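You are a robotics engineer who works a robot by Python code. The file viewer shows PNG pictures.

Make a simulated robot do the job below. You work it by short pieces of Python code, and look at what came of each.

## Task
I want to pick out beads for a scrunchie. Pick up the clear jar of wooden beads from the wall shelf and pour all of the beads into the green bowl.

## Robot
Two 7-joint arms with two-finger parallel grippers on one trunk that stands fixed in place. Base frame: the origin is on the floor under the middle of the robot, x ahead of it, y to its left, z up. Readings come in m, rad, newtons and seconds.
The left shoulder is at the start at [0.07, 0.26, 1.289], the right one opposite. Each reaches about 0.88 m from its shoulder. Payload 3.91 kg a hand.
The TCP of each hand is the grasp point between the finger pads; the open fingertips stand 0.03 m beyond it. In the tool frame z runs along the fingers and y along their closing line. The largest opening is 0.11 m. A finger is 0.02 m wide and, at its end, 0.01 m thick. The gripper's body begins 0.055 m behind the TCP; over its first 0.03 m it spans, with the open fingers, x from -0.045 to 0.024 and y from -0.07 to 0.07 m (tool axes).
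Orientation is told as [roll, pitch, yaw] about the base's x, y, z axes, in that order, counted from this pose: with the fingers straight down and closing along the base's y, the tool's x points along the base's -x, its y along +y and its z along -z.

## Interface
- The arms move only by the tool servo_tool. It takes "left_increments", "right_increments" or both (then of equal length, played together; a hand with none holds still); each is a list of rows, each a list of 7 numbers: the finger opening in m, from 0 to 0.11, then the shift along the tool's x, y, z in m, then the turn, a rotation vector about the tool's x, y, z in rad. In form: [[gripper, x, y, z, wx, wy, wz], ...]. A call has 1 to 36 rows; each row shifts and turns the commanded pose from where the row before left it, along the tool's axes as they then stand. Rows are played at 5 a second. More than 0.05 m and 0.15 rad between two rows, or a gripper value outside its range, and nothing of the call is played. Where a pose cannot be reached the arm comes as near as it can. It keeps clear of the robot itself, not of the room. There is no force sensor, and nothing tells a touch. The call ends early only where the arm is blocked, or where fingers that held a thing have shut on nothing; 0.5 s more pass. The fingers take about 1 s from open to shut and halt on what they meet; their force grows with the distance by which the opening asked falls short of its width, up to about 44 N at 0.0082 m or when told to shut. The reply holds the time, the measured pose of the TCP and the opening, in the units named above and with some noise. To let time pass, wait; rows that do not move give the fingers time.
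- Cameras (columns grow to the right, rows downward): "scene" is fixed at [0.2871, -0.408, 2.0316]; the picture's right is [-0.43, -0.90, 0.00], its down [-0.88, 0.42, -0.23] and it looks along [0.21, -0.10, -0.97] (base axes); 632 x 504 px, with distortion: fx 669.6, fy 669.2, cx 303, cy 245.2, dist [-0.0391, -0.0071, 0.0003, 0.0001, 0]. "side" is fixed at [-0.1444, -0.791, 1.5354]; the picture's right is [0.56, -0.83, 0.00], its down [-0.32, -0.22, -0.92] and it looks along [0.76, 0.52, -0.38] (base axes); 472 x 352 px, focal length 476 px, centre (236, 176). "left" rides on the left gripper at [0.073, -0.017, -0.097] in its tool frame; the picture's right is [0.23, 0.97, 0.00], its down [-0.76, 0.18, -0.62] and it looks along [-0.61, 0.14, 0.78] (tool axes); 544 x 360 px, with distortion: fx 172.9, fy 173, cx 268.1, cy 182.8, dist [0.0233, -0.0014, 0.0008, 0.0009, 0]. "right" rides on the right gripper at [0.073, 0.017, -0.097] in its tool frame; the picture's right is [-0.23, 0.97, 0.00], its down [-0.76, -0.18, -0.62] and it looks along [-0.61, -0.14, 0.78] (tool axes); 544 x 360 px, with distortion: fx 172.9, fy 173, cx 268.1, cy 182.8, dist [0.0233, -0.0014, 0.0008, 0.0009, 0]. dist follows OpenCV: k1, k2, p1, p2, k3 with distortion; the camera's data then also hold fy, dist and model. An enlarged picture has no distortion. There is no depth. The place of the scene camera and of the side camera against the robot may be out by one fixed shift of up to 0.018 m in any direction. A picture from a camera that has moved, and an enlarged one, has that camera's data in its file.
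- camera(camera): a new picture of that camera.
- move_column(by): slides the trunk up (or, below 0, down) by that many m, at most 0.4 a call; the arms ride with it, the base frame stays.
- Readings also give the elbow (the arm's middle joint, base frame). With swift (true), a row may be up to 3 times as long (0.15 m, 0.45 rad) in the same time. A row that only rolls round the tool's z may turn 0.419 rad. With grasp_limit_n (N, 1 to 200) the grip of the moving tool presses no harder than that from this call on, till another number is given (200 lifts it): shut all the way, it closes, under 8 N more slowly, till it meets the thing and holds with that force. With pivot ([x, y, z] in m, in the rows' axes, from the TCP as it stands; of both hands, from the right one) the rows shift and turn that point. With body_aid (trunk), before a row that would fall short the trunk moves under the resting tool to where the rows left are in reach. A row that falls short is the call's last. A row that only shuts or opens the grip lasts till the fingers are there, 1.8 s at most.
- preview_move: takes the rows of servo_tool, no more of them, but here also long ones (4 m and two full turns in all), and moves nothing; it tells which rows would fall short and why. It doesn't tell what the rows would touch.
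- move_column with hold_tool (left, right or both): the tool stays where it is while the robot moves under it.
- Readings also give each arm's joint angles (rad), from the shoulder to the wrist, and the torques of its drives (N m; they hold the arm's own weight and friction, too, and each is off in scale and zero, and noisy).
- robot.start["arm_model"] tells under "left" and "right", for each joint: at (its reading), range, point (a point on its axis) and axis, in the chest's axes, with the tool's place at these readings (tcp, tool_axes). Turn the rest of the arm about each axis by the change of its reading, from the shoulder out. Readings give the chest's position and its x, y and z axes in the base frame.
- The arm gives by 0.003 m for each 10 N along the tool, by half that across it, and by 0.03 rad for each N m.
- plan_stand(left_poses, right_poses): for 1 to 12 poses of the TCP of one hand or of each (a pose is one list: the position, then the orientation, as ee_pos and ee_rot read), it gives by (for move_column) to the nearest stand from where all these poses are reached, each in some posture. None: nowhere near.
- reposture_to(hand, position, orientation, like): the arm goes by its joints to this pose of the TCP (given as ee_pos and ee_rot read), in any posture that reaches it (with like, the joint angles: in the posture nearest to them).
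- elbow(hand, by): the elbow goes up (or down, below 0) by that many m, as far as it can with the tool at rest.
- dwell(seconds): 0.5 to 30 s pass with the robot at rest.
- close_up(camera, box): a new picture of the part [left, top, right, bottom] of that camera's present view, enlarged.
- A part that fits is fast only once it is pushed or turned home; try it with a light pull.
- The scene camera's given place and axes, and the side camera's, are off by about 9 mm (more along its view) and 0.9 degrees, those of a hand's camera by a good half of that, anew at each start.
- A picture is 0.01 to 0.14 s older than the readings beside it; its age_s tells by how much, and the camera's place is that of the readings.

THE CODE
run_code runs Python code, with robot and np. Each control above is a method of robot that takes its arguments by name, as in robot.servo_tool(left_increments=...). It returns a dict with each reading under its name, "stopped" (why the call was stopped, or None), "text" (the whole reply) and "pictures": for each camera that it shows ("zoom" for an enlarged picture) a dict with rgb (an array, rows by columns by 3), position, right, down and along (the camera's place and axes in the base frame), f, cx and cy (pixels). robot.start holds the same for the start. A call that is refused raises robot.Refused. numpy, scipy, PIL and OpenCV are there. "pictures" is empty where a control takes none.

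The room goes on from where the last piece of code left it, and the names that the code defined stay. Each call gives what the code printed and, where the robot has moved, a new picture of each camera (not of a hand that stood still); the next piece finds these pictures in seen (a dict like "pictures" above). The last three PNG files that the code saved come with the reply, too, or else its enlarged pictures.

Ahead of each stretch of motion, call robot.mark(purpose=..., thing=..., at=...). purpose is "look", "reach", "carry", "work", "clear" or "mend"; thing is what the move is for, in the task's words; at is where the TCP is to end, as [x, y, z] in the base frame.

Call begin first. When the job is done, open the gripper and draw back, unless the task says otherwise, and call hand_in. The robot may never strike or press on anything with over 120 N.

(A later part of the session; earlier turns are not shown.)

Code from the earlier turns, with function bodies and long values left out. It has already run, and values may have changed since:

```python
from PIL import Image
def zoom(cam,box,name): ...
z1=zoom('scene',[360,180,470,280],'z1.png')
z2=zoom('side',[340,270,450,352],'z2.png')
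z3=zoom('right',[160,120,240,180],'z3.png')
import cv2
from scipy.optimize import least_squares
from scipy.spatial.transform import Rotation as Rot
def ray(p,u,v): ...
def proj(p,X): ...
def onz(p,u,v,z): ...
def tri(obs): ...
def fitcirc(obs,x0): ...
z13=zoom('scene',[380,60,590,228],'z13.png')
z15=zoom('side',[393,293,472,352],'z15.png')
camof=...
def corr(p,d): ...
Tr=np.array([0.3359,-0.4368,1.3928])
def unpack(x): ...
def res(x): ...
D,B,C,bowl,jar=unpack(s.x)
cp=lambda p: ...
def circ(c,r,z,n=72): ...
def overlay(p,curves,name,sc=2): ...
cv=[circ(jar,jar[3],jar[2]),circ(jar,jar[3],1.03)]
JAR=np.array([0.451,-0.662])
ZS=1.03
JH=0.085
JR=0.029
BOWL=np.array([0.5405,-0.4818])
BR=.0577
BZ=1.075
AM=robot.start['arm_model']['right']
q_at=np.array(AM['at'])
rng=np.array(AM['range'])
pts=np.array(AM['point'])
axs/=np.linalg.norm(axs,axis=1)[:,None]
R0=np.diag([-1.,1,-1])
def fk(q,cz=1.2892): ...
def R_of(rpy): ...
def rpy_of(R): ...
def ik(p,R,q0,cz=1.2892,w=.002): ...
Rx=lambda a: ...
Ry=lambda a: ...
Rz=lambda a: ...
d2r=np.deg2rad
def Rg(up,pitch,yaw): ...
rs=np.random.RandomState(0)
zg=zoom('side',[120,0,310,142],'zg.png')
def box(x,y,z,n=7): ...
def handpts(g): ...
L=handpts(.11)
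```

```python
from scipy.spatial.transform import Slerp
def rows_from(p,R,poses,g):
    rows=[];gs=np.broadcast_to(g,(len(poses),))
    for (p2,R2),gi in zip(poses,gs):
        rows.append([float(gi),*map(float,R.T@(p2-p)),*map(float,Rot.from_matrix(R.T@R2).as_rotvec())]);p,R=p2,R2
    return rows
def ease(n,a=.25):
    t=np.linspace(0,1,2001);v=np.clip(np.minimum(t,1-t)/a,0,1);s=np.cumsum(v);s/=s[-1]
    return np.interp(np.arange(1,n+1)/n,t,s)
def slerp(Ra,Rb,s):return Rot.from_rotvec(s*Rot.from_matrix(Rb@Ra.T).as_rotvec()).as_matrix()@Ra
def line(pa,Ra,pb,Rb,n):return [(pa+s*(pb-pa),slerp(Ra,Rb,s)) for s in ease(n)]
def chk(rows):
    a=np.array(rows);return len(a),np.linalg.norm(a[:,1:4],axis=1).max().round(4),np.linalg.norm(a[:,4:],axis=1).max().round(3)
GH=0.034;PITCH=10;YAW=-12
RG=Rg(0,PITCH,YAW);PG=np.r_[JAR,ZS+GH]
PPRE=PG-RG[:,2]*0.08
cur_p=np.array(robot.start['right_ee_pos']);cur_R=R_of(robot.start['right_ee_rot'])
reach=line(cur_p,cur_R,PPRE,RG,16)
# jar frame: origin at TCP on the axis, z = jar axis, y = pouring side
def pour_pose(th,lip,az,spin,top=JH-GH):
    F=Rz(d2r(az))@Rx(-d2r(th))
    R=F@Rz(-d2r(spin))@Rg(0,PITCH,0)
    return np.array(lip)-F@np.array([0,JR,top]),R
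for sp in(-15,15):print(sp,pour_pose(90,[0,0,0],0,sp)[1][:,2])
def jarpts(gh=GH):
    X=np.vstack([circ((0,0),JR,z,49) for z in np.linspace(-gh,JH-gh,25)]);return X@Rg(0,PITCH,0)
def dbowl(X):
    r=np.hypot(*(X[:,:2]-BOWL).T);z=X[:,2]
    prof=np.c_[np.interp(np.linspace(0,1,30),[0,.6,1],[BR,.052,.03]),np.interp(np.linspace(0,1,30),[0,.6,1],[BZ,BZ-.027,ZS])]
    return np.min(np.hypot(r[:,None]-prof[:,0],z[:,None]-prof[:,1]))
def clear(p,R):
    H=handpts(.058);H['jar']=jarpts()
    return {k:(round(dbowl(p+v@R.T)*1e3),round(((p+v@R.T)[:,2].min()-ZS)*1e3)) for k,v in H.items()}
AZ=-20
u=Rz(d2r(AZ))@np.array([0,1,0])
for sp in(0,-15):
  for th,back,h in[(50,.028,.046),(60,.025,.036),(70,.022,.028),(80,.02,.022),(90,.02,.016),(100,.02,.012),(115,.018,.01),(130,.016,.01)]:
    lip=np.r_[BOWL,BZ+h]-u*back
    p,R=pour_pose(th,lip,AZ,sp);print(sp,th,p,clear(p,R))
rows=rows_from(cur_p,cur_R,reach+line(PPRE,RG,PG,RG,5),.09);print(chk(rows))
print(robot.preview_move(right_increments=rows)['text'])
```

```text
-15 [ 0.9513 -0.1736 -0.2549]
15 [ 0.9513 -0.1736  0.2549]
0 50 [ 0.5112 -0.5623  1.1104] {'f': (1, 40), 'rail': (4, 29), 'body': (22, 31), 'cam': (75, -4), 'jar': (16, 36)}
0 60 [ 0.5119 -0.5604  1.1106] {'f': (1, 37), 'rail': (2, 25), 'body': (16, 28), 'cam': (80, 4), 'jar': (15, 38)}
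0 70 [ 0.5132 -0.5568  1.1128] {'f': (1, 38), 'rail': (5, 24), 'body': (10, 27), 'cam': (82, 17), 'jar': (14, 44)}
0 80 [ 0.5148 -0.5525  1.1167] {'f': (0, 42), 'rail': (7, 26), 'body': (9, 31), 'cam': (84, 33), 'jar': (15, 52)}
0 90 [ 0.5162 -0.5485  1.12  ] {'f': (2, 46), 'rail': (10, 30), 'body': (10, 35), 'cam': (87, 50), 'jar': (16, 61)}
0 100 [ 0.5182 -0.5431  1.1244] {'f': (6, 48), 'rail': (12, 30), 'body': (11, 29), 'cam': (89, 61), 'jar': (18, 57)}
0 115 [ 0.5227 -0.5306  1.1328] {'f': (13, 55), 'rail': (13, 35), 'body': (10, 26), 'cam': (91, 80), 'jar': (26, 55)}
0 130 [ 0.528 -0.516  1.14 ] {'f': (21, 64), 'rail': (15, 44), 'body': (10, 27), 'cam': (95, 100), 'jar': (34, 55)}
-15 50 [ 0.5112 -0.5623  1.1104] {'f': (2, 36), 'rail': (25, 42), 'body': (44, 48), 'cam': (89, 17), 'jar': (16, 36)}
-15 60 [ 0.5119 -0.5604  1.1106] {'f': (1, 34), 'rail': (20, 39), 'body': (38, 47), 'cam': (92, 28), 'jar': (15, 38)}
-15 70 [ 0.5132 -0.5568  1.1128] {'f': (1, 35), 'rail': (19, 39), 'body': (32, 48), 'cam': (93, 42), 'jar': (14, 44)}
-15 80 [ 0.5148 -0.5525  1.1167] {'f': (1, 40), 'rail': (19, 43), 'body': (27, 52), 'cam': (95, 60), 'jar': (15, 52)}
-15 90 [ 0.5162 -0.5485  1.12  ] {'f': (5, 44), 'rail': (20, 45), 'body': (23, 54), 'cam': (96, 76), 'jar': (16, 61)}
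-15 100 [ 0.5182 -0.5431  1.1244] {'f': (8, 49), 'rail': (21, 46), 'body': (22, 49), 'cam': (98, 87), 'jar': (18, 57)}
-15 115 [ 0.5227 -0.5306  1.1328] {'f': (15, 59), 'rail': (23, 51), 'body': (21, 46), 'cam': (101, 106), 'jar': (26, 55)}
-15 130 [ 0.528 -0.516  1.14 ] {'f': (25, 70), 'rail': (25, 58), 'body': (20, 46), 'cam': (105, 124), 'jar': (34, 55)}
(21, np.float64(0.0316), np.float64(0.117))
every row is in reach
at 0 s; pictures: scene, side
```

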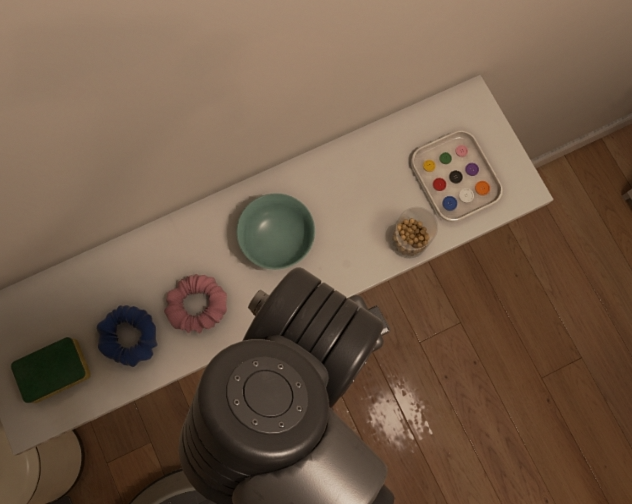

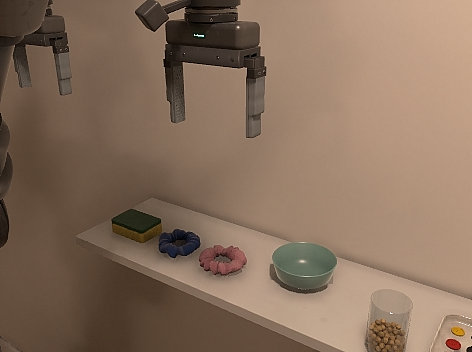

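```python
GH=0.028;PITCH=5;YAW=0
RG=Rg(0,PITCH,YAW);PG=np.r_[JAR,ZS+GH];PPRE=PG-RG[:,2]*0.08
def handpts(g):
    h=g/2;L={}
    L['f']=np.vstack([box((-.01,.01),(s*h,s*(h+.01)),(0,.03)) for s in(1,-1)]+[box((-.01,.01),(s*h,s*(h+.015)),(-.055,.003),13) for s in(1,-1)])
    L['rail']=box((-.024,.024),(-.056,.056),(-.075,-.055),13)
    L['body']=box((-.045,.024),(-.055,.055),(-.11,-.075),13)
    L['cam']=box((.055,.1),(-.005,.04),(-.13,-.085))
    return L
def pour_pose(th,lip,az,spin):
    F=Rz(d2r(az))@Rx(-d2r(th))
    R=F@Rz(-d2r(spin))@Rg(0,PITCH,0)
    return np.array(lip)-F@np.array([0,JR,JH-GH]),R
def jarpts():
    X=np.vstack([circ((0,0),JR,z,49) for z in np.linspace(-GH,JH-GH,25)]);return X@Rg(0,PITCH,0)
AZ=-15;u=Rz(d2r(AZ))@np.array([0,1,0])
for sp in(-15,-25):
  for th,back in[(45,.026),(50,.024),(60,.02),(70,.019),(80,.019),(90,.019),(100,.018),(115,.016),(130,.015)]:
    for h in np.arange(.006,.08,.002):
        p,R=pour_pose(th,np.r_[BOWL,BZ+h]-u*back,AZ,sp);c=clear(p,R)
        if min(v[0] for v in c.values())>=9:break
    print(sp,th,round(h,3),p,c)
reach=line(cur_p,cur_R,PPRE,RG,16)
for p,R in reach[8:]+[(PG,RG)]:
    X=p+np.vstack(list(handpts(.085).values()))@R.T;print(p,X[:,0].max().round(3),X[X[:,0]>.405][:,2].min() if (X[:,0]>.405).any() else None)
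path=[(PPRE,RG),(PG,RG),(PG+[0,0,.06],RG)]+[pour_pose(th,np.r_[BOWL,BZ+h]-u*.02,AZ,-20) for th,h in[(50,.055),(90,.018),(130,.01)]]
print(robot.preview_move(right_increments=rows_from(cur_p,cur_R,path,.085))['text'])
```

```text
-15 45 0.066 [ 0.518  -0.5657  1.1212] {'f': (10, 50), 'rail': (36, 50), 'body': (54, 55), 'cam': (88, 16), 'jar': (24, 51)}
-15 50 0.06 [ 0.5182 -0.5652  1.1206] {'f': (10, 48), 'rail': (35, 48), 'body': (52, 54), 'cam': (91, 20), 'jar': (24, 50)}
-15 60 0.05 [ 0.5188 -0.5628  1.1216] {'f': (10, 46), 'rail': (32, 48), 'body': (48, 54), 'cam': (95, 33), 'jar': (24, 52)}
-15 70 0.04 [ 0.5192 -0.5615  1.1228] {'f': (9, 46), 'rail': (28, 49), 'body': (43, 56), 'cam': (99, 48), 'jar': (24, 56)}
-15 80 0.03 [ 0.5198 -0.5592  1.1237] {'f': (10, 47), 'rail': (26, 52), 'body': (37, 58), 'cam': (103, 63), 'jar': (23, 60)}
-15 90 0.01 [ 0.5208 -0.5552  1.114 ] {'f': (9, 38), 'rail': (22, 44), 'body': (29, 49), 'cam': (102, 69), 'jar': (10, 55)}
-15 100 0.006 [ 0.5226 -0.5485  1.1195] {'f': (10, 43), 'rail': (22, 45), 'body': (28, 46), 'cam': (102, 82), 'jar': (13, 51)}
-15 115 0.006 [ 0.5262 -0.5353  1.1314] {'f': (15, 57), 'rail': (24, 53), 'body': (27, 48), 'cam': (105, 107), 'jar': (23, 51)}
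-15 130 0.006 [ 0.5301 -0.5205  1.1399] {'f': (26, 70), 'rail': (26, 60), 'body': (27, 50), 'cam': (110, 128), 'jar': (32, 51)}
-25 45 0.07 [ 0.518  -0.5657  1.1252] {'f': (9, 53), 'rail': (52, 63), 'body': (70, 71), 'cam': (100, 32), 'jar': (27, 55)}
-25 50 0.064 [ 0.5182 -0.5652  1.1246] {'f': (9, 50), 'rail': (51, 62), 'body': (69, 70), 'cam': (102, 38), 'jar': (27, 54)}
-25 60 0.054 [ 0.5188 -0.5628  1.1256] {'f': (9, 48), 'rail': (48, 63), 'body': (66, 72), 'cam': (106, 52), 'jar': (28, 57)}
-25 70 0.044 [ 0.5192 -0.5615  1.1268] {'f': (9, 48), 'rail': (44, 65), 'body': (61, 74), 'cam': (110, 68), 'jar': (28, 60)}
-25 80 0.032 [ 0.5198 -0.5592  1.1257] {'f': (9, 47), 'rail': (39, 66), 'body': (52, 76), 'cam': (112, 83), 'jar': (25, 62)}
-25 90 0.01 [ 0.5208 -0.5552  1.114 ] {'f': (10, 36), 'rail': (30, 56), 'body': (38, 64), 'cam': (108, 86), 'jar': (10, 55)}
-25 100 0.006 [ 0.5226 -0.5485  1.1195] {'f': (10, 41), 'rail': (29, 56), 'body': (36, 61), 'cam': (108, 99), 'jar': (13, 51)}
-25 115 0.006 [ 0.5262 -0.5353  1.1314] {'f': (15, 54), 'rail': (31, 63), 'body': (36, 62), 'cam': (112, 123), 'jar': (23, 51)}
-25 130 0.006 [ 0.5301 -0.5205  1.1399] {'f': (25, 68), 'rail': (33, 70), 'body': (35, 62), 'cam': (117, 142), 'jar': (32, 51)}
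[ 0.3566 -0.5682  1.2015] 0.386 None
[ 0.3595 -0.587   1.1741] 0.39 None
[ 0.3625 -0.6058  1.1468] 0.394 None
[ 0.3654 -0.6245  1.1195] 0.397 None
[ 0.368  -0.6409  1.0956] 0.399 None
[ 0.3698 -0.6527  1.0786] 0.401 None
[ 0.3709 -0.6597  1.0684] 0.402 None
[ 0.3713 -0.662   1.065 ] 0.402 None
[ 0.451 -0.662  1.058] 0.482 1.0454233807366529
every row is in reach
at 0 s; pictures: scene, side
```

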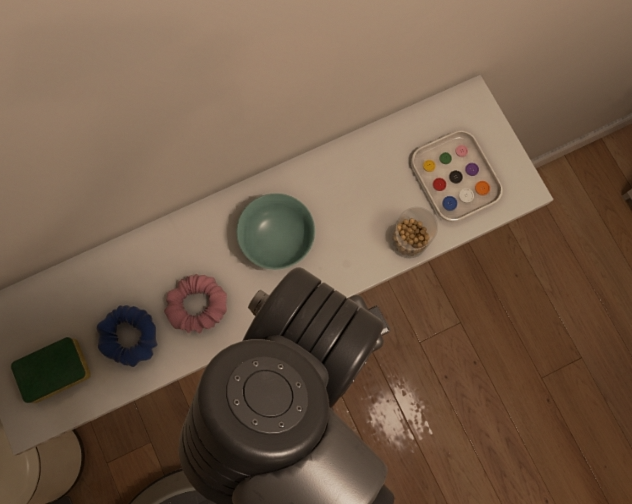

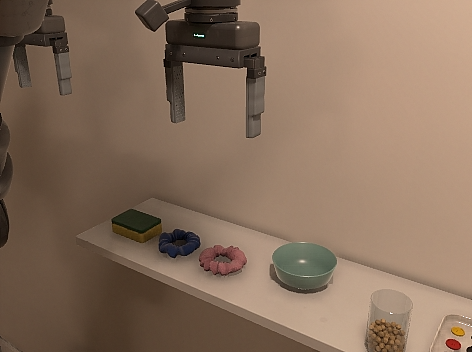

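```python
PPRE=PG-RG[:,2]*0.085
reach=line(cur_p,cur_R,PPRE,RG,16)
rows=rows_from(cur_p,cur_R,reach,[.11]*8+[.085]*8);print(chk(rows))
robot.mark(purpose='reach',thing='clear jar of wooden beads',at=PG.tolist())
r=robot.servo_tool(right_increments=rows);print(r['text'])
cur_p,cur_R=reach[-1]
def err(r,p,R):return (np.array(r['right_ee_pos'])-p).round(4),Rot.from_matrix(R_of(r['right_ee_rot'])@R.T).as_rotvec().round(3)
print(err(r,cur_p,cur_R))
```

```text
(16, np.float64(0.0332), np.float64(0.124))
clock: 3.8
left_ee_pos: [0.3883, -0.0105, 1.3824]
left_ee_rot: [0.0, 0.002, -0.001]
left_finger_gap: 0.11
left_joint angles: [2.845, -0.058, -2.164, 1.676, -0.604, 1.187, -2.747]
left_joint torques: [13.35, 9.11, 1.43, -5.41, 0.05, -0.01, 0.14]
left_elbow: [0.1966, 0.2136, 1.6441]
right_ee_pos: [0.366, -0.6642, 1.0651]
right_ee_rot: [-0.013, -1.485, 0.016]
right_finger_gap: 0.0851
right_joint angles: [1.927, 2.145, -2.396, 1.852, 0.279, 0.246, 1.211]
right_joint torques: [-2.89, -6.82, 8.93, 2.43, 1.84, 0.2, -0.02]
right_elbow: [-0.0952, -0.5913, 1.2042]
right joints allow a turn about the tool's z of: [1.92, -4.363]
trunk travel left (down, up): [-0.799, 0.141]
chest position: [-0.0004, 0.0002, 1.289]
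chest axes: [[1.0, 0.0, 0.0], [0.0, 1.0, 0.0003], [0.0, -0.0003, 1.0]]
(array([-0.0003, -0.0022, -0.0003]), array([-0.001, -0.001,  0.003]))
at 4 s; pictures: scene, right, side
```

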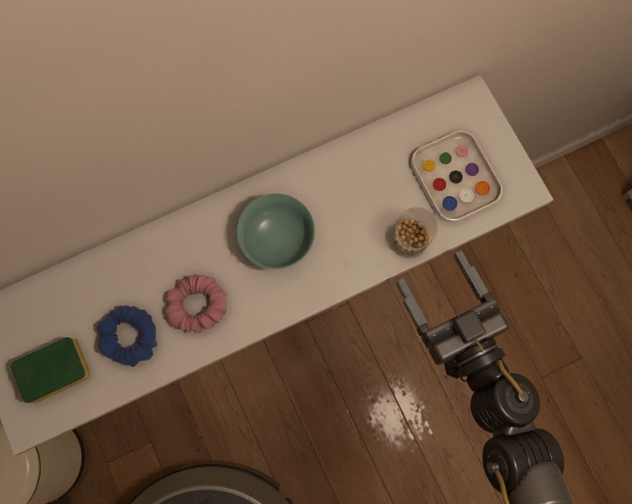

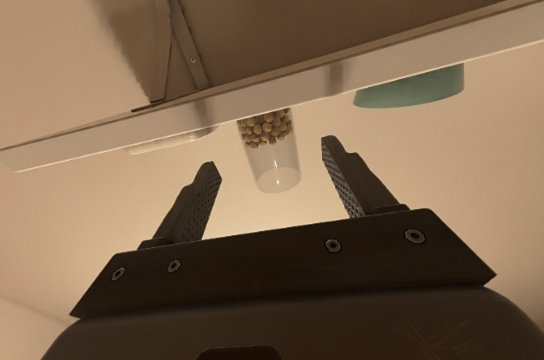

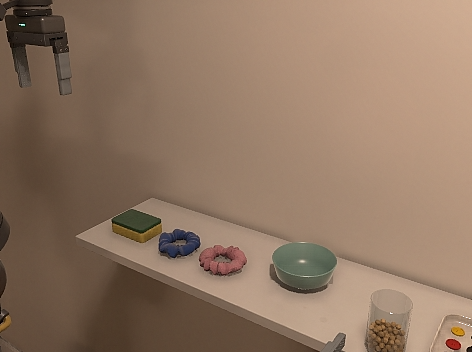

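```python
Rs=R_of(robot.start['right_ee_rot'])
def hcorr(p,R):
    M=R@Rs.T;return corr(p,np.r_[M@D['right'][:3],M@D['right'][3:]])
def cu(cam,box):return robot.close_up(camera=cam,box=box)['pictures']['zoom']
r1=r;pm=np.array(r['right_ee_pos']);Rm=R_of(r['right_ee_rot'])
h1=cu('right',[180,80,370,206]);h2=cu('right',[330,20,490,126]);s1=cu('scene',[365,195,525,345])
tips=np.array([pm+Rm@[sx*.01,sy*.0425,.03] for sx in(1,-1) for sy in(1,-1)])
edge=np.c_[np.full(200,.4116),np.linspace(-.9,-.3,200),np.full(200,ZS)]
cv=[circ(JAR,JR,ZS+JH),circ(JAR,JR,ZS),edge,tips,circ(BOWL,BR,BZ)]
overlay(hcorr(h1,Rm),cv,'o1.png');overlay(hcorr(h2,Rm),cv,'o2.png');overlay(corr(s1,D['scene']),cv,'o3.png')
```

```text
at 4 s; pictures: o1.png, o2.png, o3.png
```

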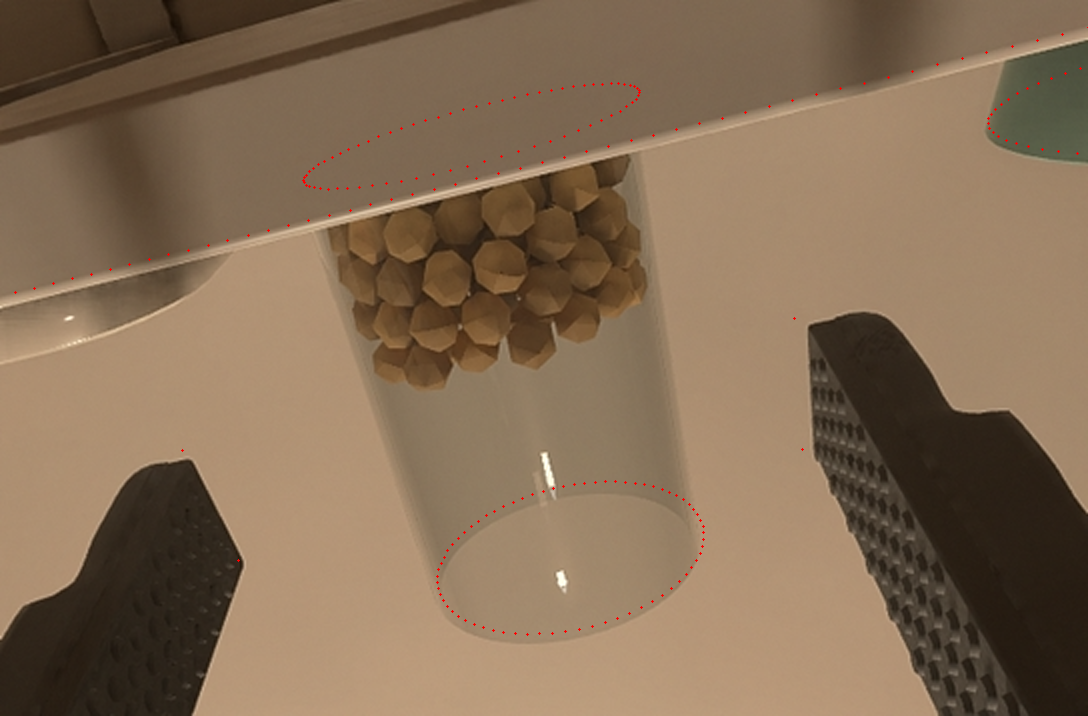

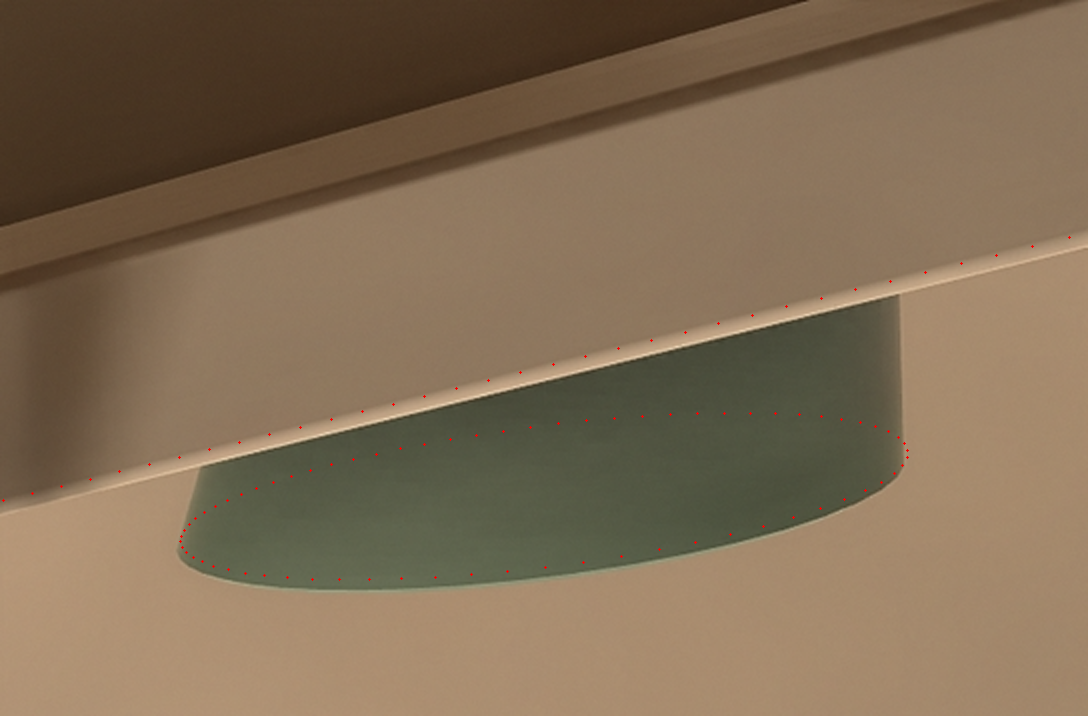

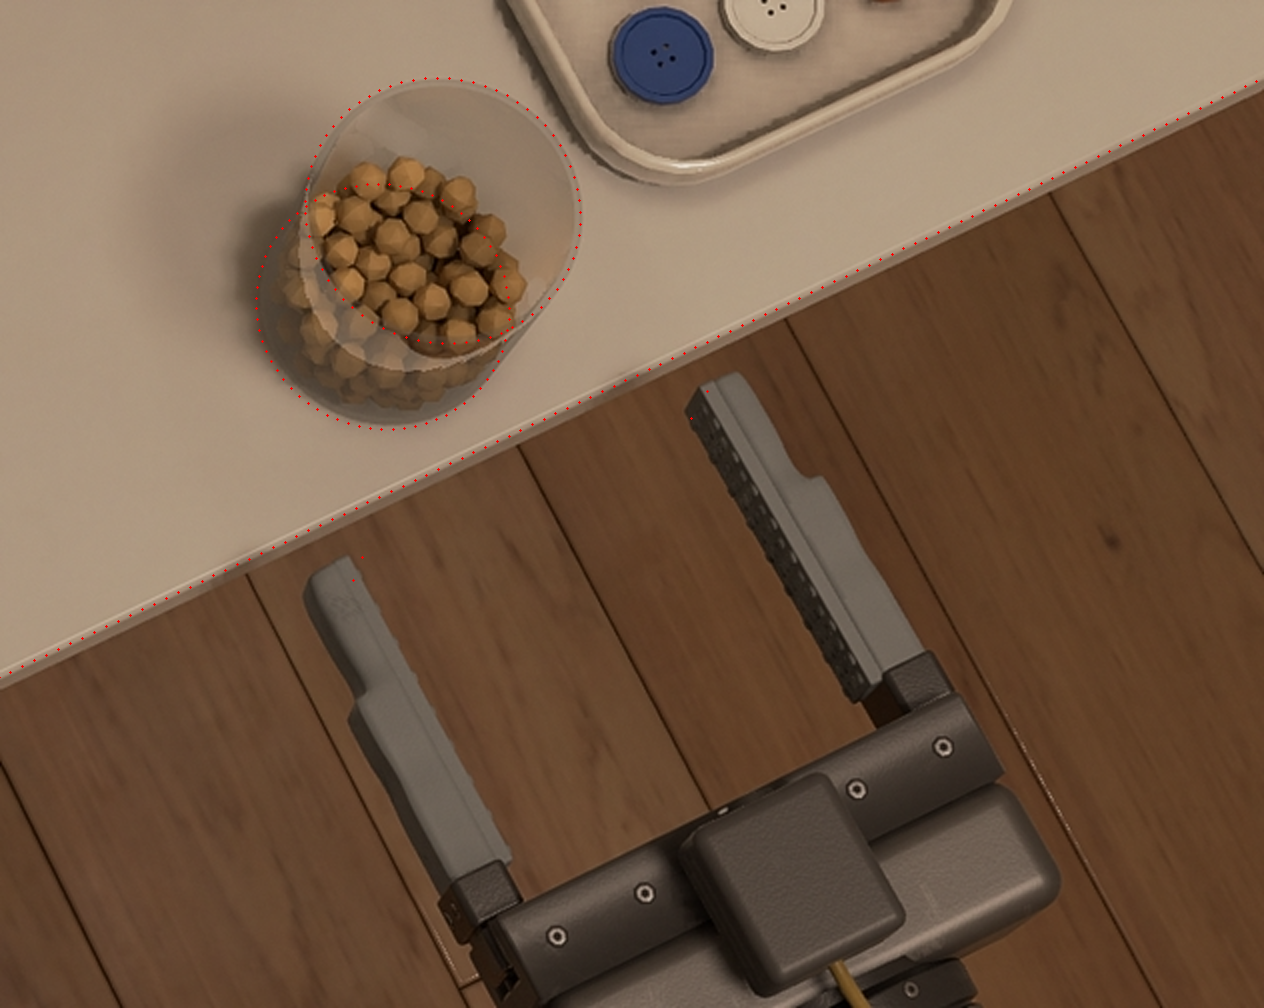

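```python
ZS=1.0315;BZ=1.077
PG=np.array([0.451,-0.6615,ZS+GH])
def go(poses,g,**k):
    global cur_p,cur_R,r
    rows=rows_from(cur_p,cur_R,poses,g);print(chk(rows))
    r=robot.servo_tool(right_increments=rows,**k)
    cur_p,cur_R=poses[-1]
    print('stopped',r['stopped'],'t',r['clock'],'pos',r['right_ee_pos'],'gap',r['right_finger_gap'],'q',r['right_joint angles'],'tq',r['right_joint torques'],'err',err(r,cur_p,cur_R))
    return r
poses=line(cur_p,cur_R,PG,RG,7)+[(PG,RG)]*2
go(poses,[.085]*8+[0],grasp_limit_n=20);
```

```text
(9, np.float64(0.0162), np.float64(0.0))
stopped None t 8.1 pos [0.4512, -0.6627, 1.0583] gap 0.0562 q [2.4, 2.124, -2.559, 1.744, -0.003, 0.154, 1.115] tq [1.14, -14.88, 9.53, 3.45, 1.79, 0.44, 0.0] err (array([ 0.0002, -0.0012, -0.0012]), array([ 0.   , -0.001, -0.   ]))
at 8 s; pictures: scene, right, side
```

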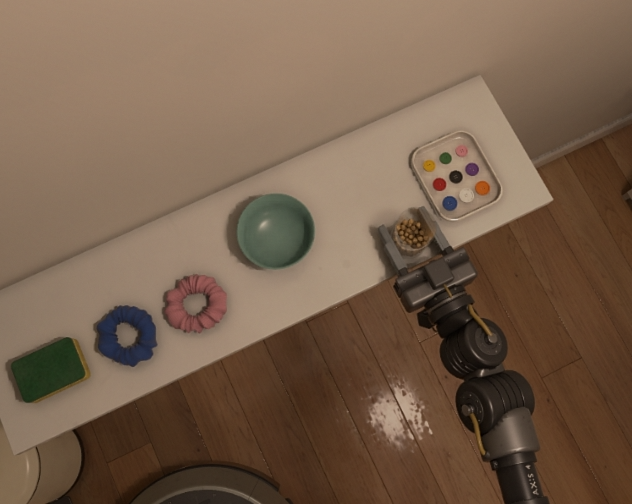

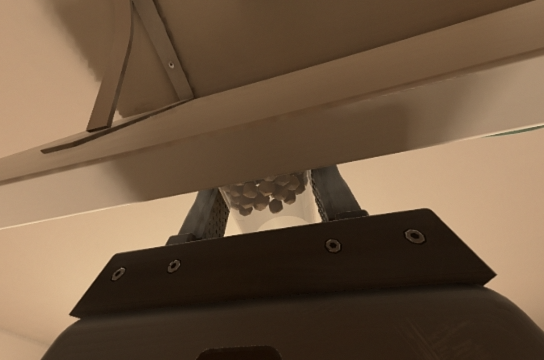

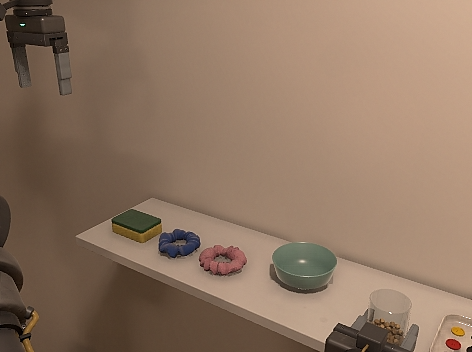

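```python
from scipy.interpolate import PchipInterpolator
r_grasp=r
GH=0.027;SP=-20;AZ=-15;u=Rz(d2r(AZ))@np.array([0,1,0])
tab=np.array([(45,.026,.076),(50,.024,.068),(60,.021,.054),(70,.019,.042),(80,.019,.030),(90,.019,.018),(100,.018,.012),(115,.016,.009),(130,.015,.009)])
fb=PchipInterpolator(tab[:,0],tab[:,1]);fh=PchipInterpolator(tab[:,0],tab[:,2])
OFF=np.zeros(3)
def PP(th):return pour_pose(th,np.r_[BOWL,BZ+fh(th)]-u*fb(th)+OFF,AZ,SP)
def dshelf(X):
    return np.hypot(np.maximum(.41-X[:,0],0),np.maximum(X[:,2]-ZS,0)).min()
def bez(c,s):
    c=[np.array(a) for a in c]
    while len(c)>1:c=[a+s*(b-a) for a,b in zip(c,c[1:])]
    return c[0]
ss=lambda s,a,b:(lambda t:t*t*(3-2*t))(np.clip((s-a)/(b-a),0,1))
p45,R45=PP(45)
carry=[(bez([PG,PG+[0,0,.08],p45+[-.03,-.04,.02],p45],s),slerp(RG,R45,ss(s,.1,1))) for s in ease(16)]
def report(poses):
    for p,R in poses:
        H=handpts(.058);H['jar']=jarpts()
        print(p,{k:(round(dbowl(p+v@R.T)*1e3),round(dshelf(p+v@R.T)*1e3)) for k,v in H.items()})
report(carry);print();report([PP(t) for t in range(50,131,10)])
rows=rows_from(cur_p,cur_R,carry,0);print(chk(rows))
print(robot.preview_move(right_increments=rows_from(cur_p,cur_R,carry+[PP(t) for t in range(50,131,5)],0))['text'])
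s2=cu('scene',[355,185,495,297])
overlay(corr(s2,D['scene']),[circ(JAR,JR,ZS+JH)],'o3.png')
```

```text
[ 0.451  -0.6615  1.062 ] {'f': (95, 18), 'rail': (131, 20), 'body': (148, 38), 'cam': (179, 48), 'jar': (114, 3)}
[ 0.4512 -0.6612  1.0692] {'f': (94, 25), 'rail': (132, 24), 'body': (148, 41), 'cam': (177, 48), 'jar': (114, 11)}
[ 0.4519 -0.6601  1.0803] {'f': (93, 36), 'rail': (131, 33), 'body': (147, 47), 'cam': (173, 48), 'jar': (112, 22)}
[ 0.4539 -0.6572  1.0941] {'f': (91, 49), 'rail': (129, 45), 'body': (145, 56), 'cam': (168, 47), 'jar': (109, 35)}
[ 0.4572 -0.6522  1.1075] {'f': (87, 61), 'rail': (125, 56), 'body': (141, 64), 'cam': (162, 46), 'jar': (105, 47)}
[ 0.4617 -0.6457  1.1185] {'f': (82, 68), 'rail': (120, 64), 'body': (137, 71), 'cam': (158, 45), 'jar': (100, 56)}
[ 0.4671 -0.6378  1.1271] {'f': (76, 73), 'rail': (115, 69), 'body': (132, 76), 'cam': (153, 43), 'jar': (94, 63)}
[ 0.4732 -0.6289  1.1335] {'f': (70, 75), 'rail': (109, 73), 'body': (125, 79), 'cam': (148, 42), 'jar': (88, 67)}
[ 0.48   -0.6191  1.1379] {'f': (62, 75), 'rail': (101, 74), 'body': (118, 80), 'cam': (142, 41), 'jar': (80, 70)}
[ 0.4872 -0.6087  1.1402] {'f': (54, 74), 'rail': (92, 75), 'body': (109, 80), 'cam': (135, 41), 'jar': (72, 71)}
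[ 0.4948 -0.598   1.1408] {'f': (45, 72), 'rail': (82, 74), 'body': (99, 80), 'cam': (127, 41), 'jar': (63, 70)}
[ 0.5025 -0.5872  1.1396] {'f': (35, 68), 'rail': (72, 72), 'body': (89, 78), 'cam': (118, 40), 'jar': (53, 69)}
[ 0.5093 -0.5779  1.1372] {'f': (27, 64), 'rail': (62, 69), 'body': (79, 76), 'cam': (109, 38), 'jar': (44, 66)}
[ 0.5141 -0.5714  1.1348] {'f': (20, 62), 'rail': (55, 66), 'body': (72, 73), 'cam': (102, 35), 'jar': (37, 64)}
[ 0.5169 -0.5676  1.1331] {'f': (17, 60), 'rail': (51, 65), 'body': (68, 71), 'cam': (97, 33), 'jar': (33, 62)}
[ 0.5178 -0.5663  1.1325] {'f': (15, 59), 'rail': (49, 64), 'body': (67, 71), 'cam': (96, 32), 'jar': (31, 61)}

[ 0.518  -0.5659  1.1299] {'f': (14, 55), 'rail': (47, 61), 'body': (64, 68), 'cam': (98, 36), 'jar': (30, 59)}
[ 0.5183 -0.5646  1.1271] {'f': (11, 49), 'rail': (42, 57), 'body': (59, 65), 'cam': (102, 46), 'jar': (28, 57)}
[ 0.5189 -0.5624  1.1264] {'f': (9, 47), 'rail': (36, 57), 'body': (52, 65), 'cam': (105, 59), 'jar': (26, 58)}
[ 0.5195 -0.5602  1.1255] {'f': (10, 46), 'rail': (32, 58), 'body': (44, 66), 'cam': (108, 73), 'jar': (23, 61)}
[ 0.5206 -0.5562  1.124 ] {'f': (11, 45), 'rail': (29, 58), 'body': (37, 65), 'cam': (108, 86), 'jar': (18, 64)}
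[ 0.5224 -0.5495  1.1276] {'f': (13, 48), 'rail': (28, 57), 'body': (34, 60), 'cam': (109, 97), 'jar': (19, 58)}
[ 0.5247 -0.5409  1.1335] {'f': (16, 55), 'rail': (29, 60), 'body': (33, 59), 'cam': (110, 112), 'jar': (23, 55)}
[ 0.5272 -0.5314  1.1401] {'f': (22, 64), 'rail': (30, 64), 'body': (33, 59), 'cam': (113, 126), 'jar': (29, 55)}
[ 0.5299 -0.5212  1.1455] {'f': (29, 73), 'rail': (32, 69), 'body': (33, 60), 'cam': (117, 139), 'jar': (34, 55)}
(16, np.float64(0.0147), np.float64(0.109))
every row is in reach
at 8 s; pictures: scene, side, o3.png
```

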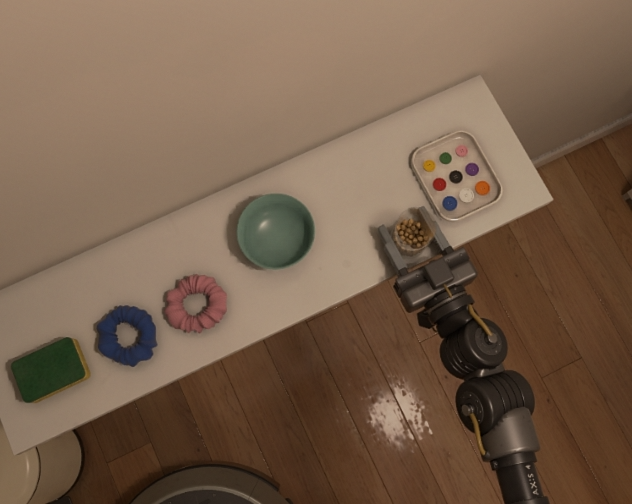

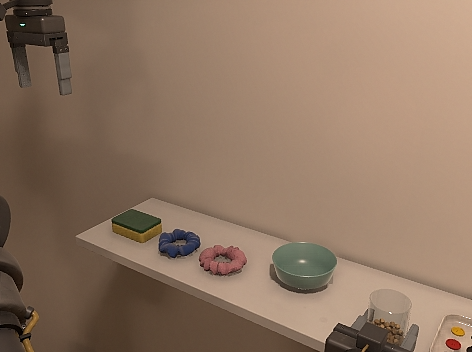

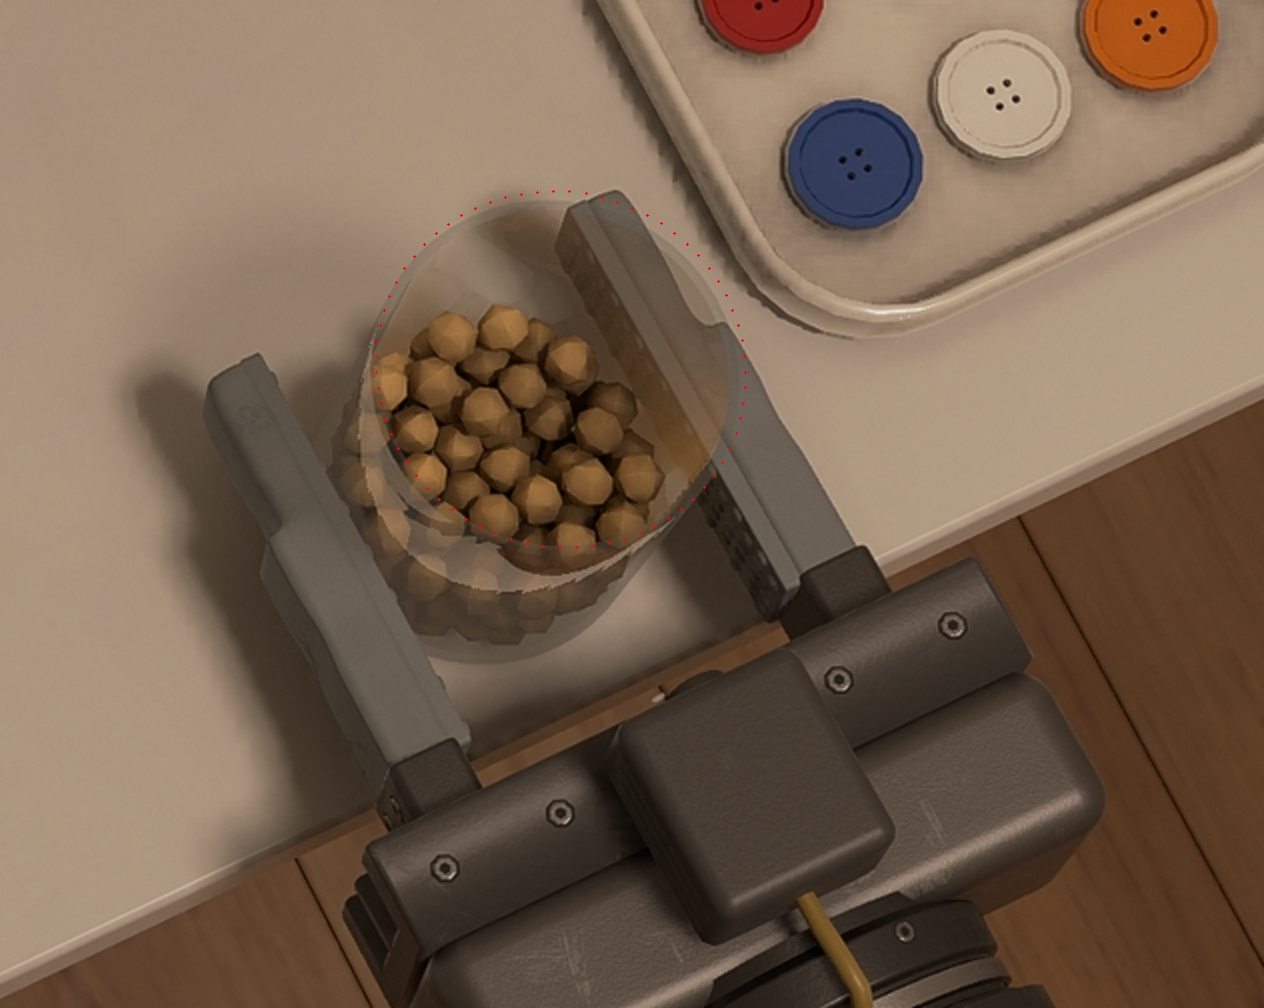

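```python
robot.mark(purpose='carry',thing='clear jar of wooden beads',at=p45.tolist())
go(carry,0)
def look():
    pm=np.array(r['right_ee_pos']);Rm=R_of(r['right_ee_rot']);M=Rg(0,PITCH,0)
    cv=[pm+circ((0,0),JR,z)@M@Rm.T for z in(-GH,JH-GH)]+[circ(BOWL,BR,BZ)]
    overlay(corr(cu('scene',[225,140,405,284]),D['scene']),cv,'o1.png')
    overlay(corr(cu('side',[260,185,410,297]),D['side']),cv,'o2.png')
    overlay(hcorr(cu('right',[180,110,420,269]),Rm),cv,'o3.png')
look()
```

```text
(16, np.float64(0.0147), np.float64(0.109))
stopped None t 11.6 pos [0.5177, -0.5679, 1.1317] gap 0.0563 q [1.965, 1.726, -2.208, 2.07, -0.073, -0.45, 0.761] tq [5.8, -7.54, 9.52, 1.12, 2.16, -0.11, -0.04] err (array([-0.0001, -0.0016, -0.0008]), array([ 0.005,  0.002, -0.001]))
at 12 s; pictures: scene, right, side, o1.png, o2.png, o3.png
```

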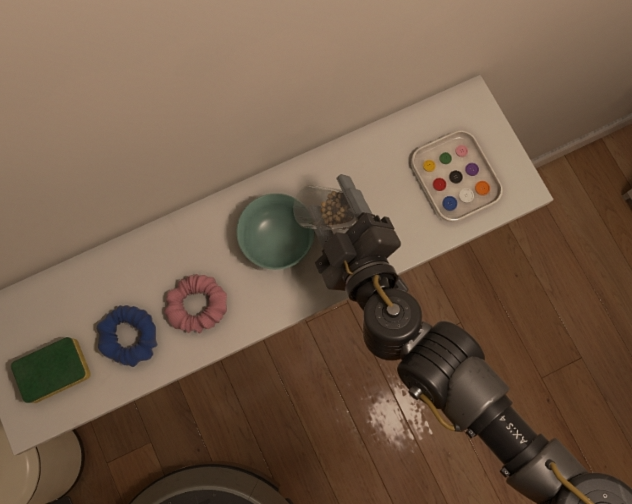

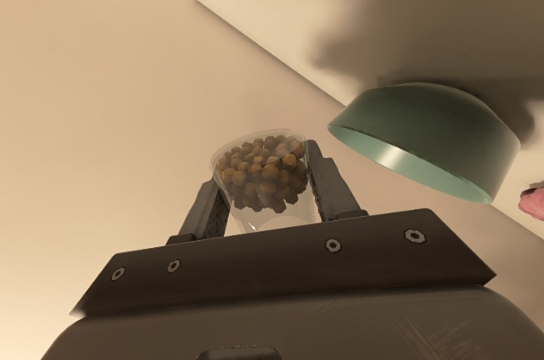

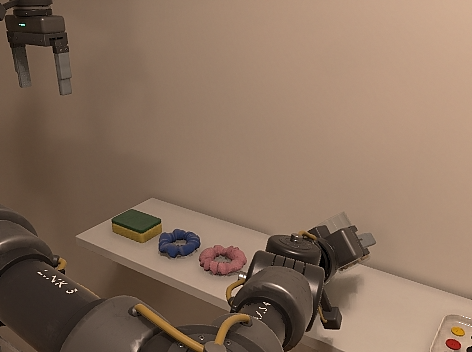

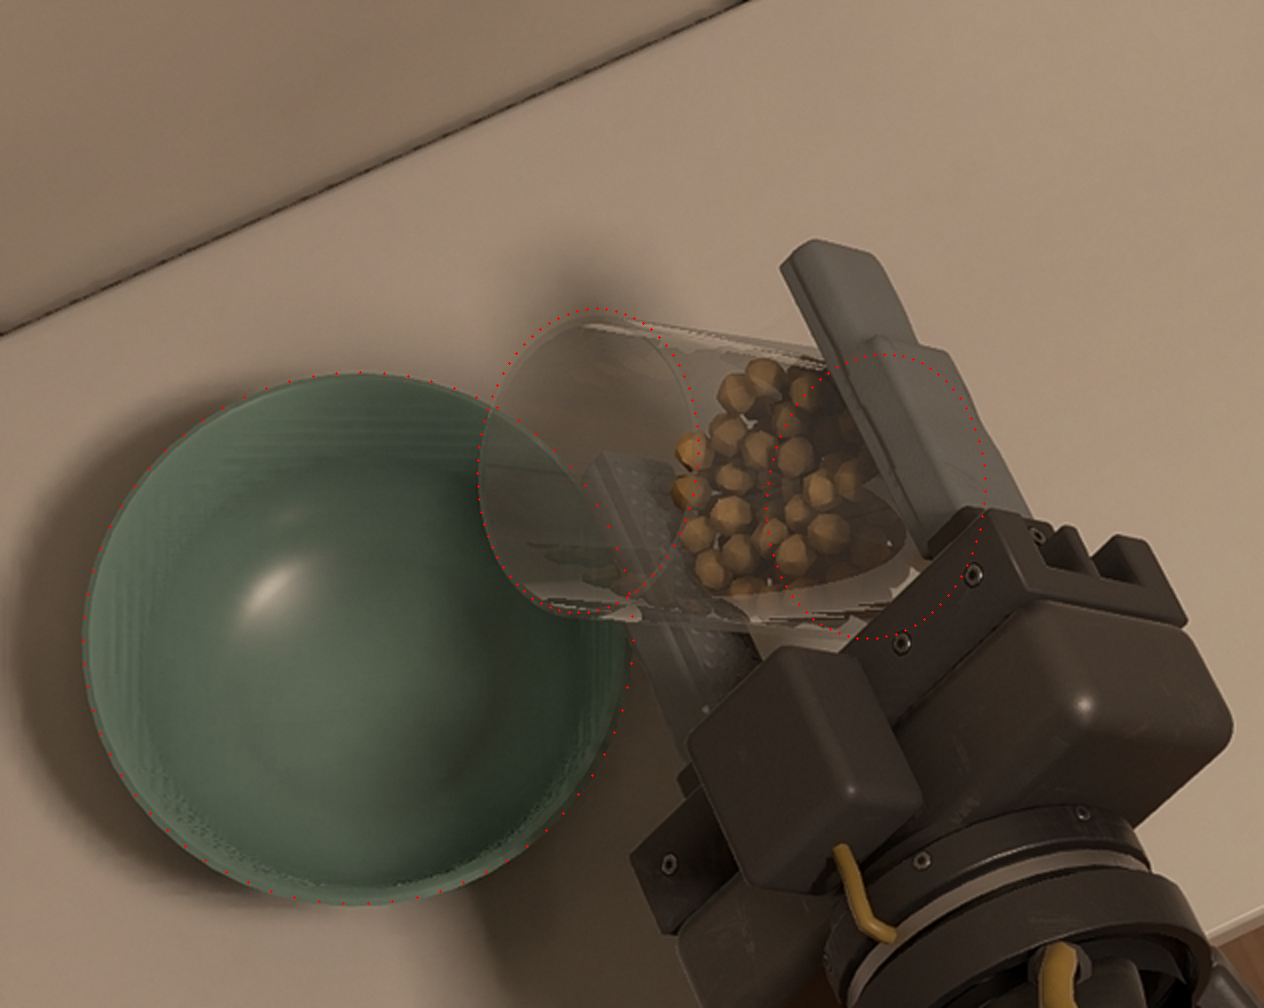

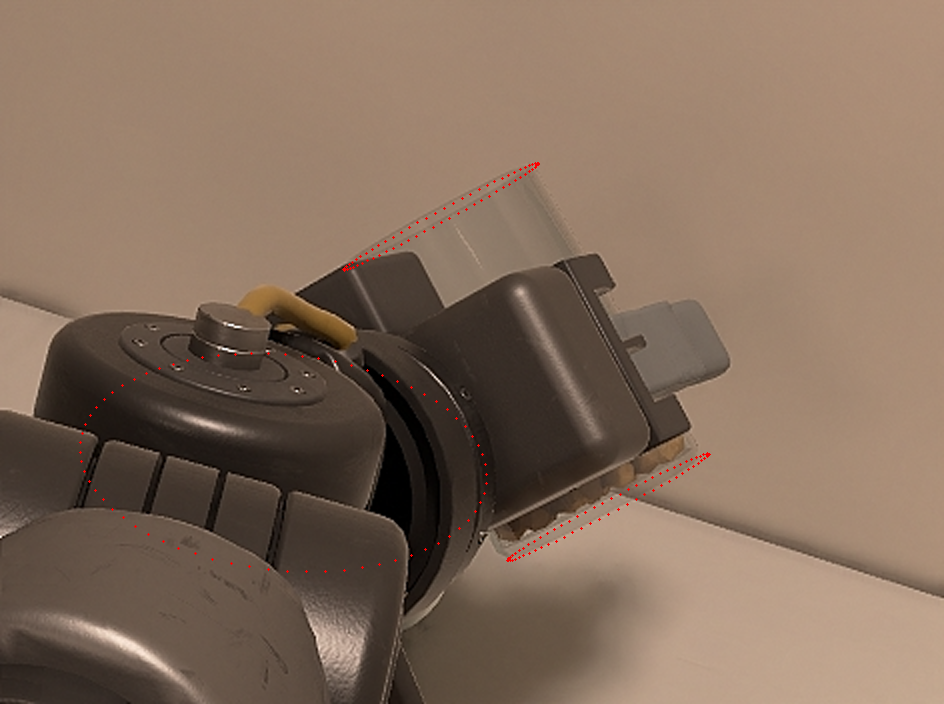

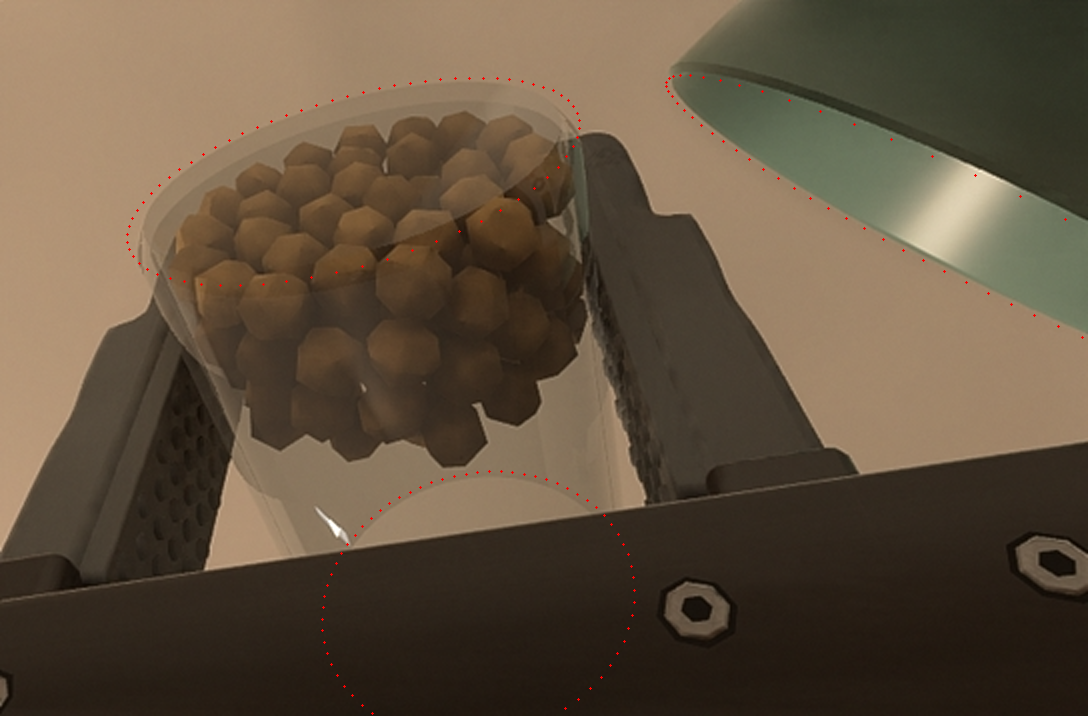

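```python
OFF=np.array([0,.001,.0005])
robot.mark(purpose='work',thing='pour the wooden beads into the green bowl',at=PP(125)[0].tolist())
steps=[1,2,2.5,2.5,2.5,2.5,2,2,2,1.5,1.5,1.5,1.5]+[1.2]*14+[.8,.4]
ths=45+np.cumsum(steps);print(ths[-1])
go([PP(t) for t in ths],0)
def look2():
    Image.fromarray(cu('scene',[215,150,385,286])['rgb']).save('o1.png')
    Image.fromarray(cu('right',[190,100,500,305])['rgb']).save('o3.png')
look2()
```

```text
88.00000000000001
(29, np.float64(0.0011), np.float64(0.044))
stopped None t 17.7 pos [0.5211, -0.5568, 1.1235] gap 0.0561 q [1.864, 1.597, -2.171, 2.171, -0.084, -0.901, 0.162] tq [7.63, -5.63, 9.12, 1.33, 1.82, -0.24, -0.12] err (array([ 0.0008, -0.0007, -0.0008]), array([ 0.004, -0.004, -0.003]))
at 18 s; pictures: scene, right, side, o1.png, o3.png
```

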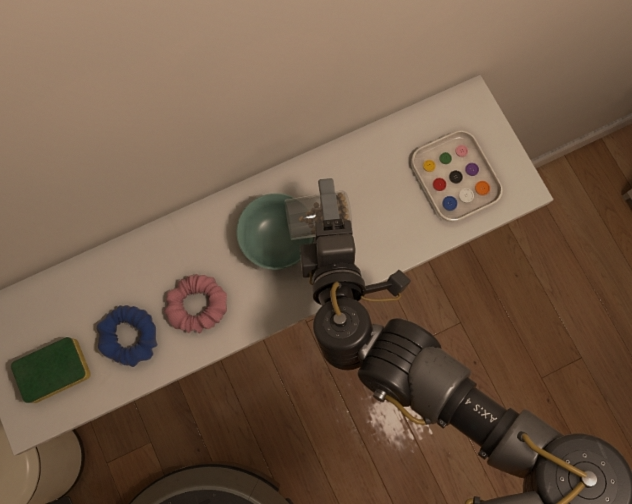

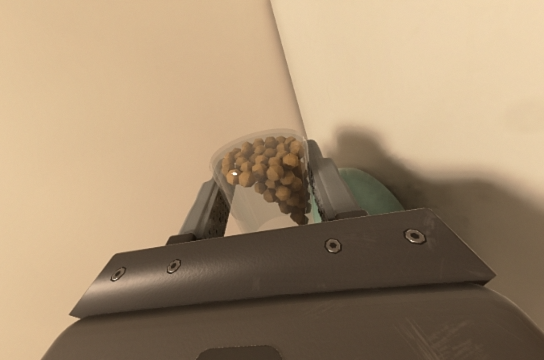

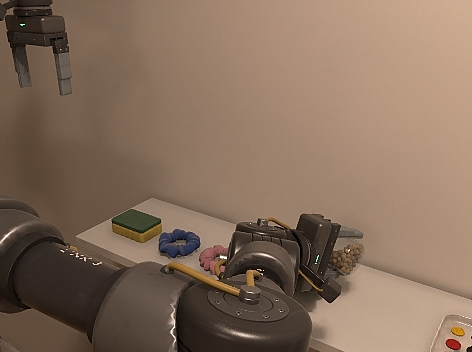

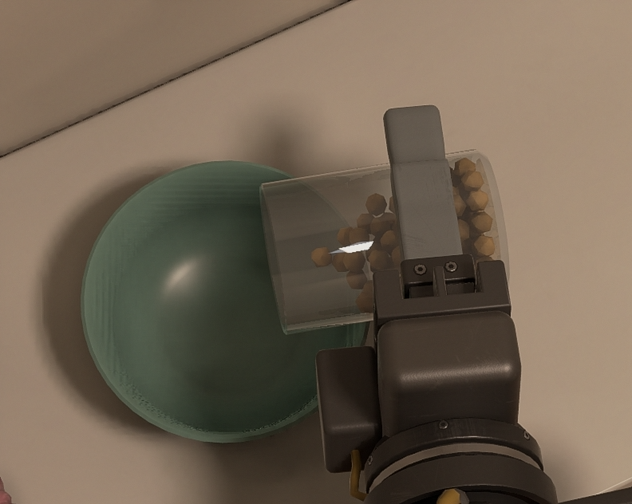

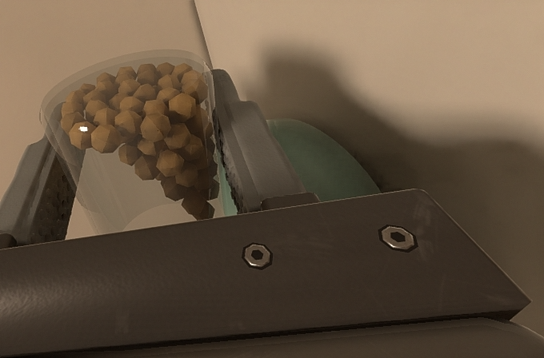

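```python
ths=88+np.cumsum([.5]+[1]*29+[.5]);print(ths[-1])
go([PP(t) for t in ths],0)
look2()
```

```text
118.0
(31, np.float64(0.0012), np.float64(0.017))
stopped None t 24.4 pos [0.5254, -0.5324, 1.1385] gap 0.0561 q [1.756, 1.454, -2.194, 2.236, 0.276, -1.248, -0.527] tq [9.21, -3.68, 8.25, 1.32, 1.43, -0.12, -0.09] err (array([-0.0013, -0.0001, -0.0008]), array([ 0.008, -0.002, -0.   ]))
at 25 s; pictures: scene, right, side, o1.png, o3.png
```

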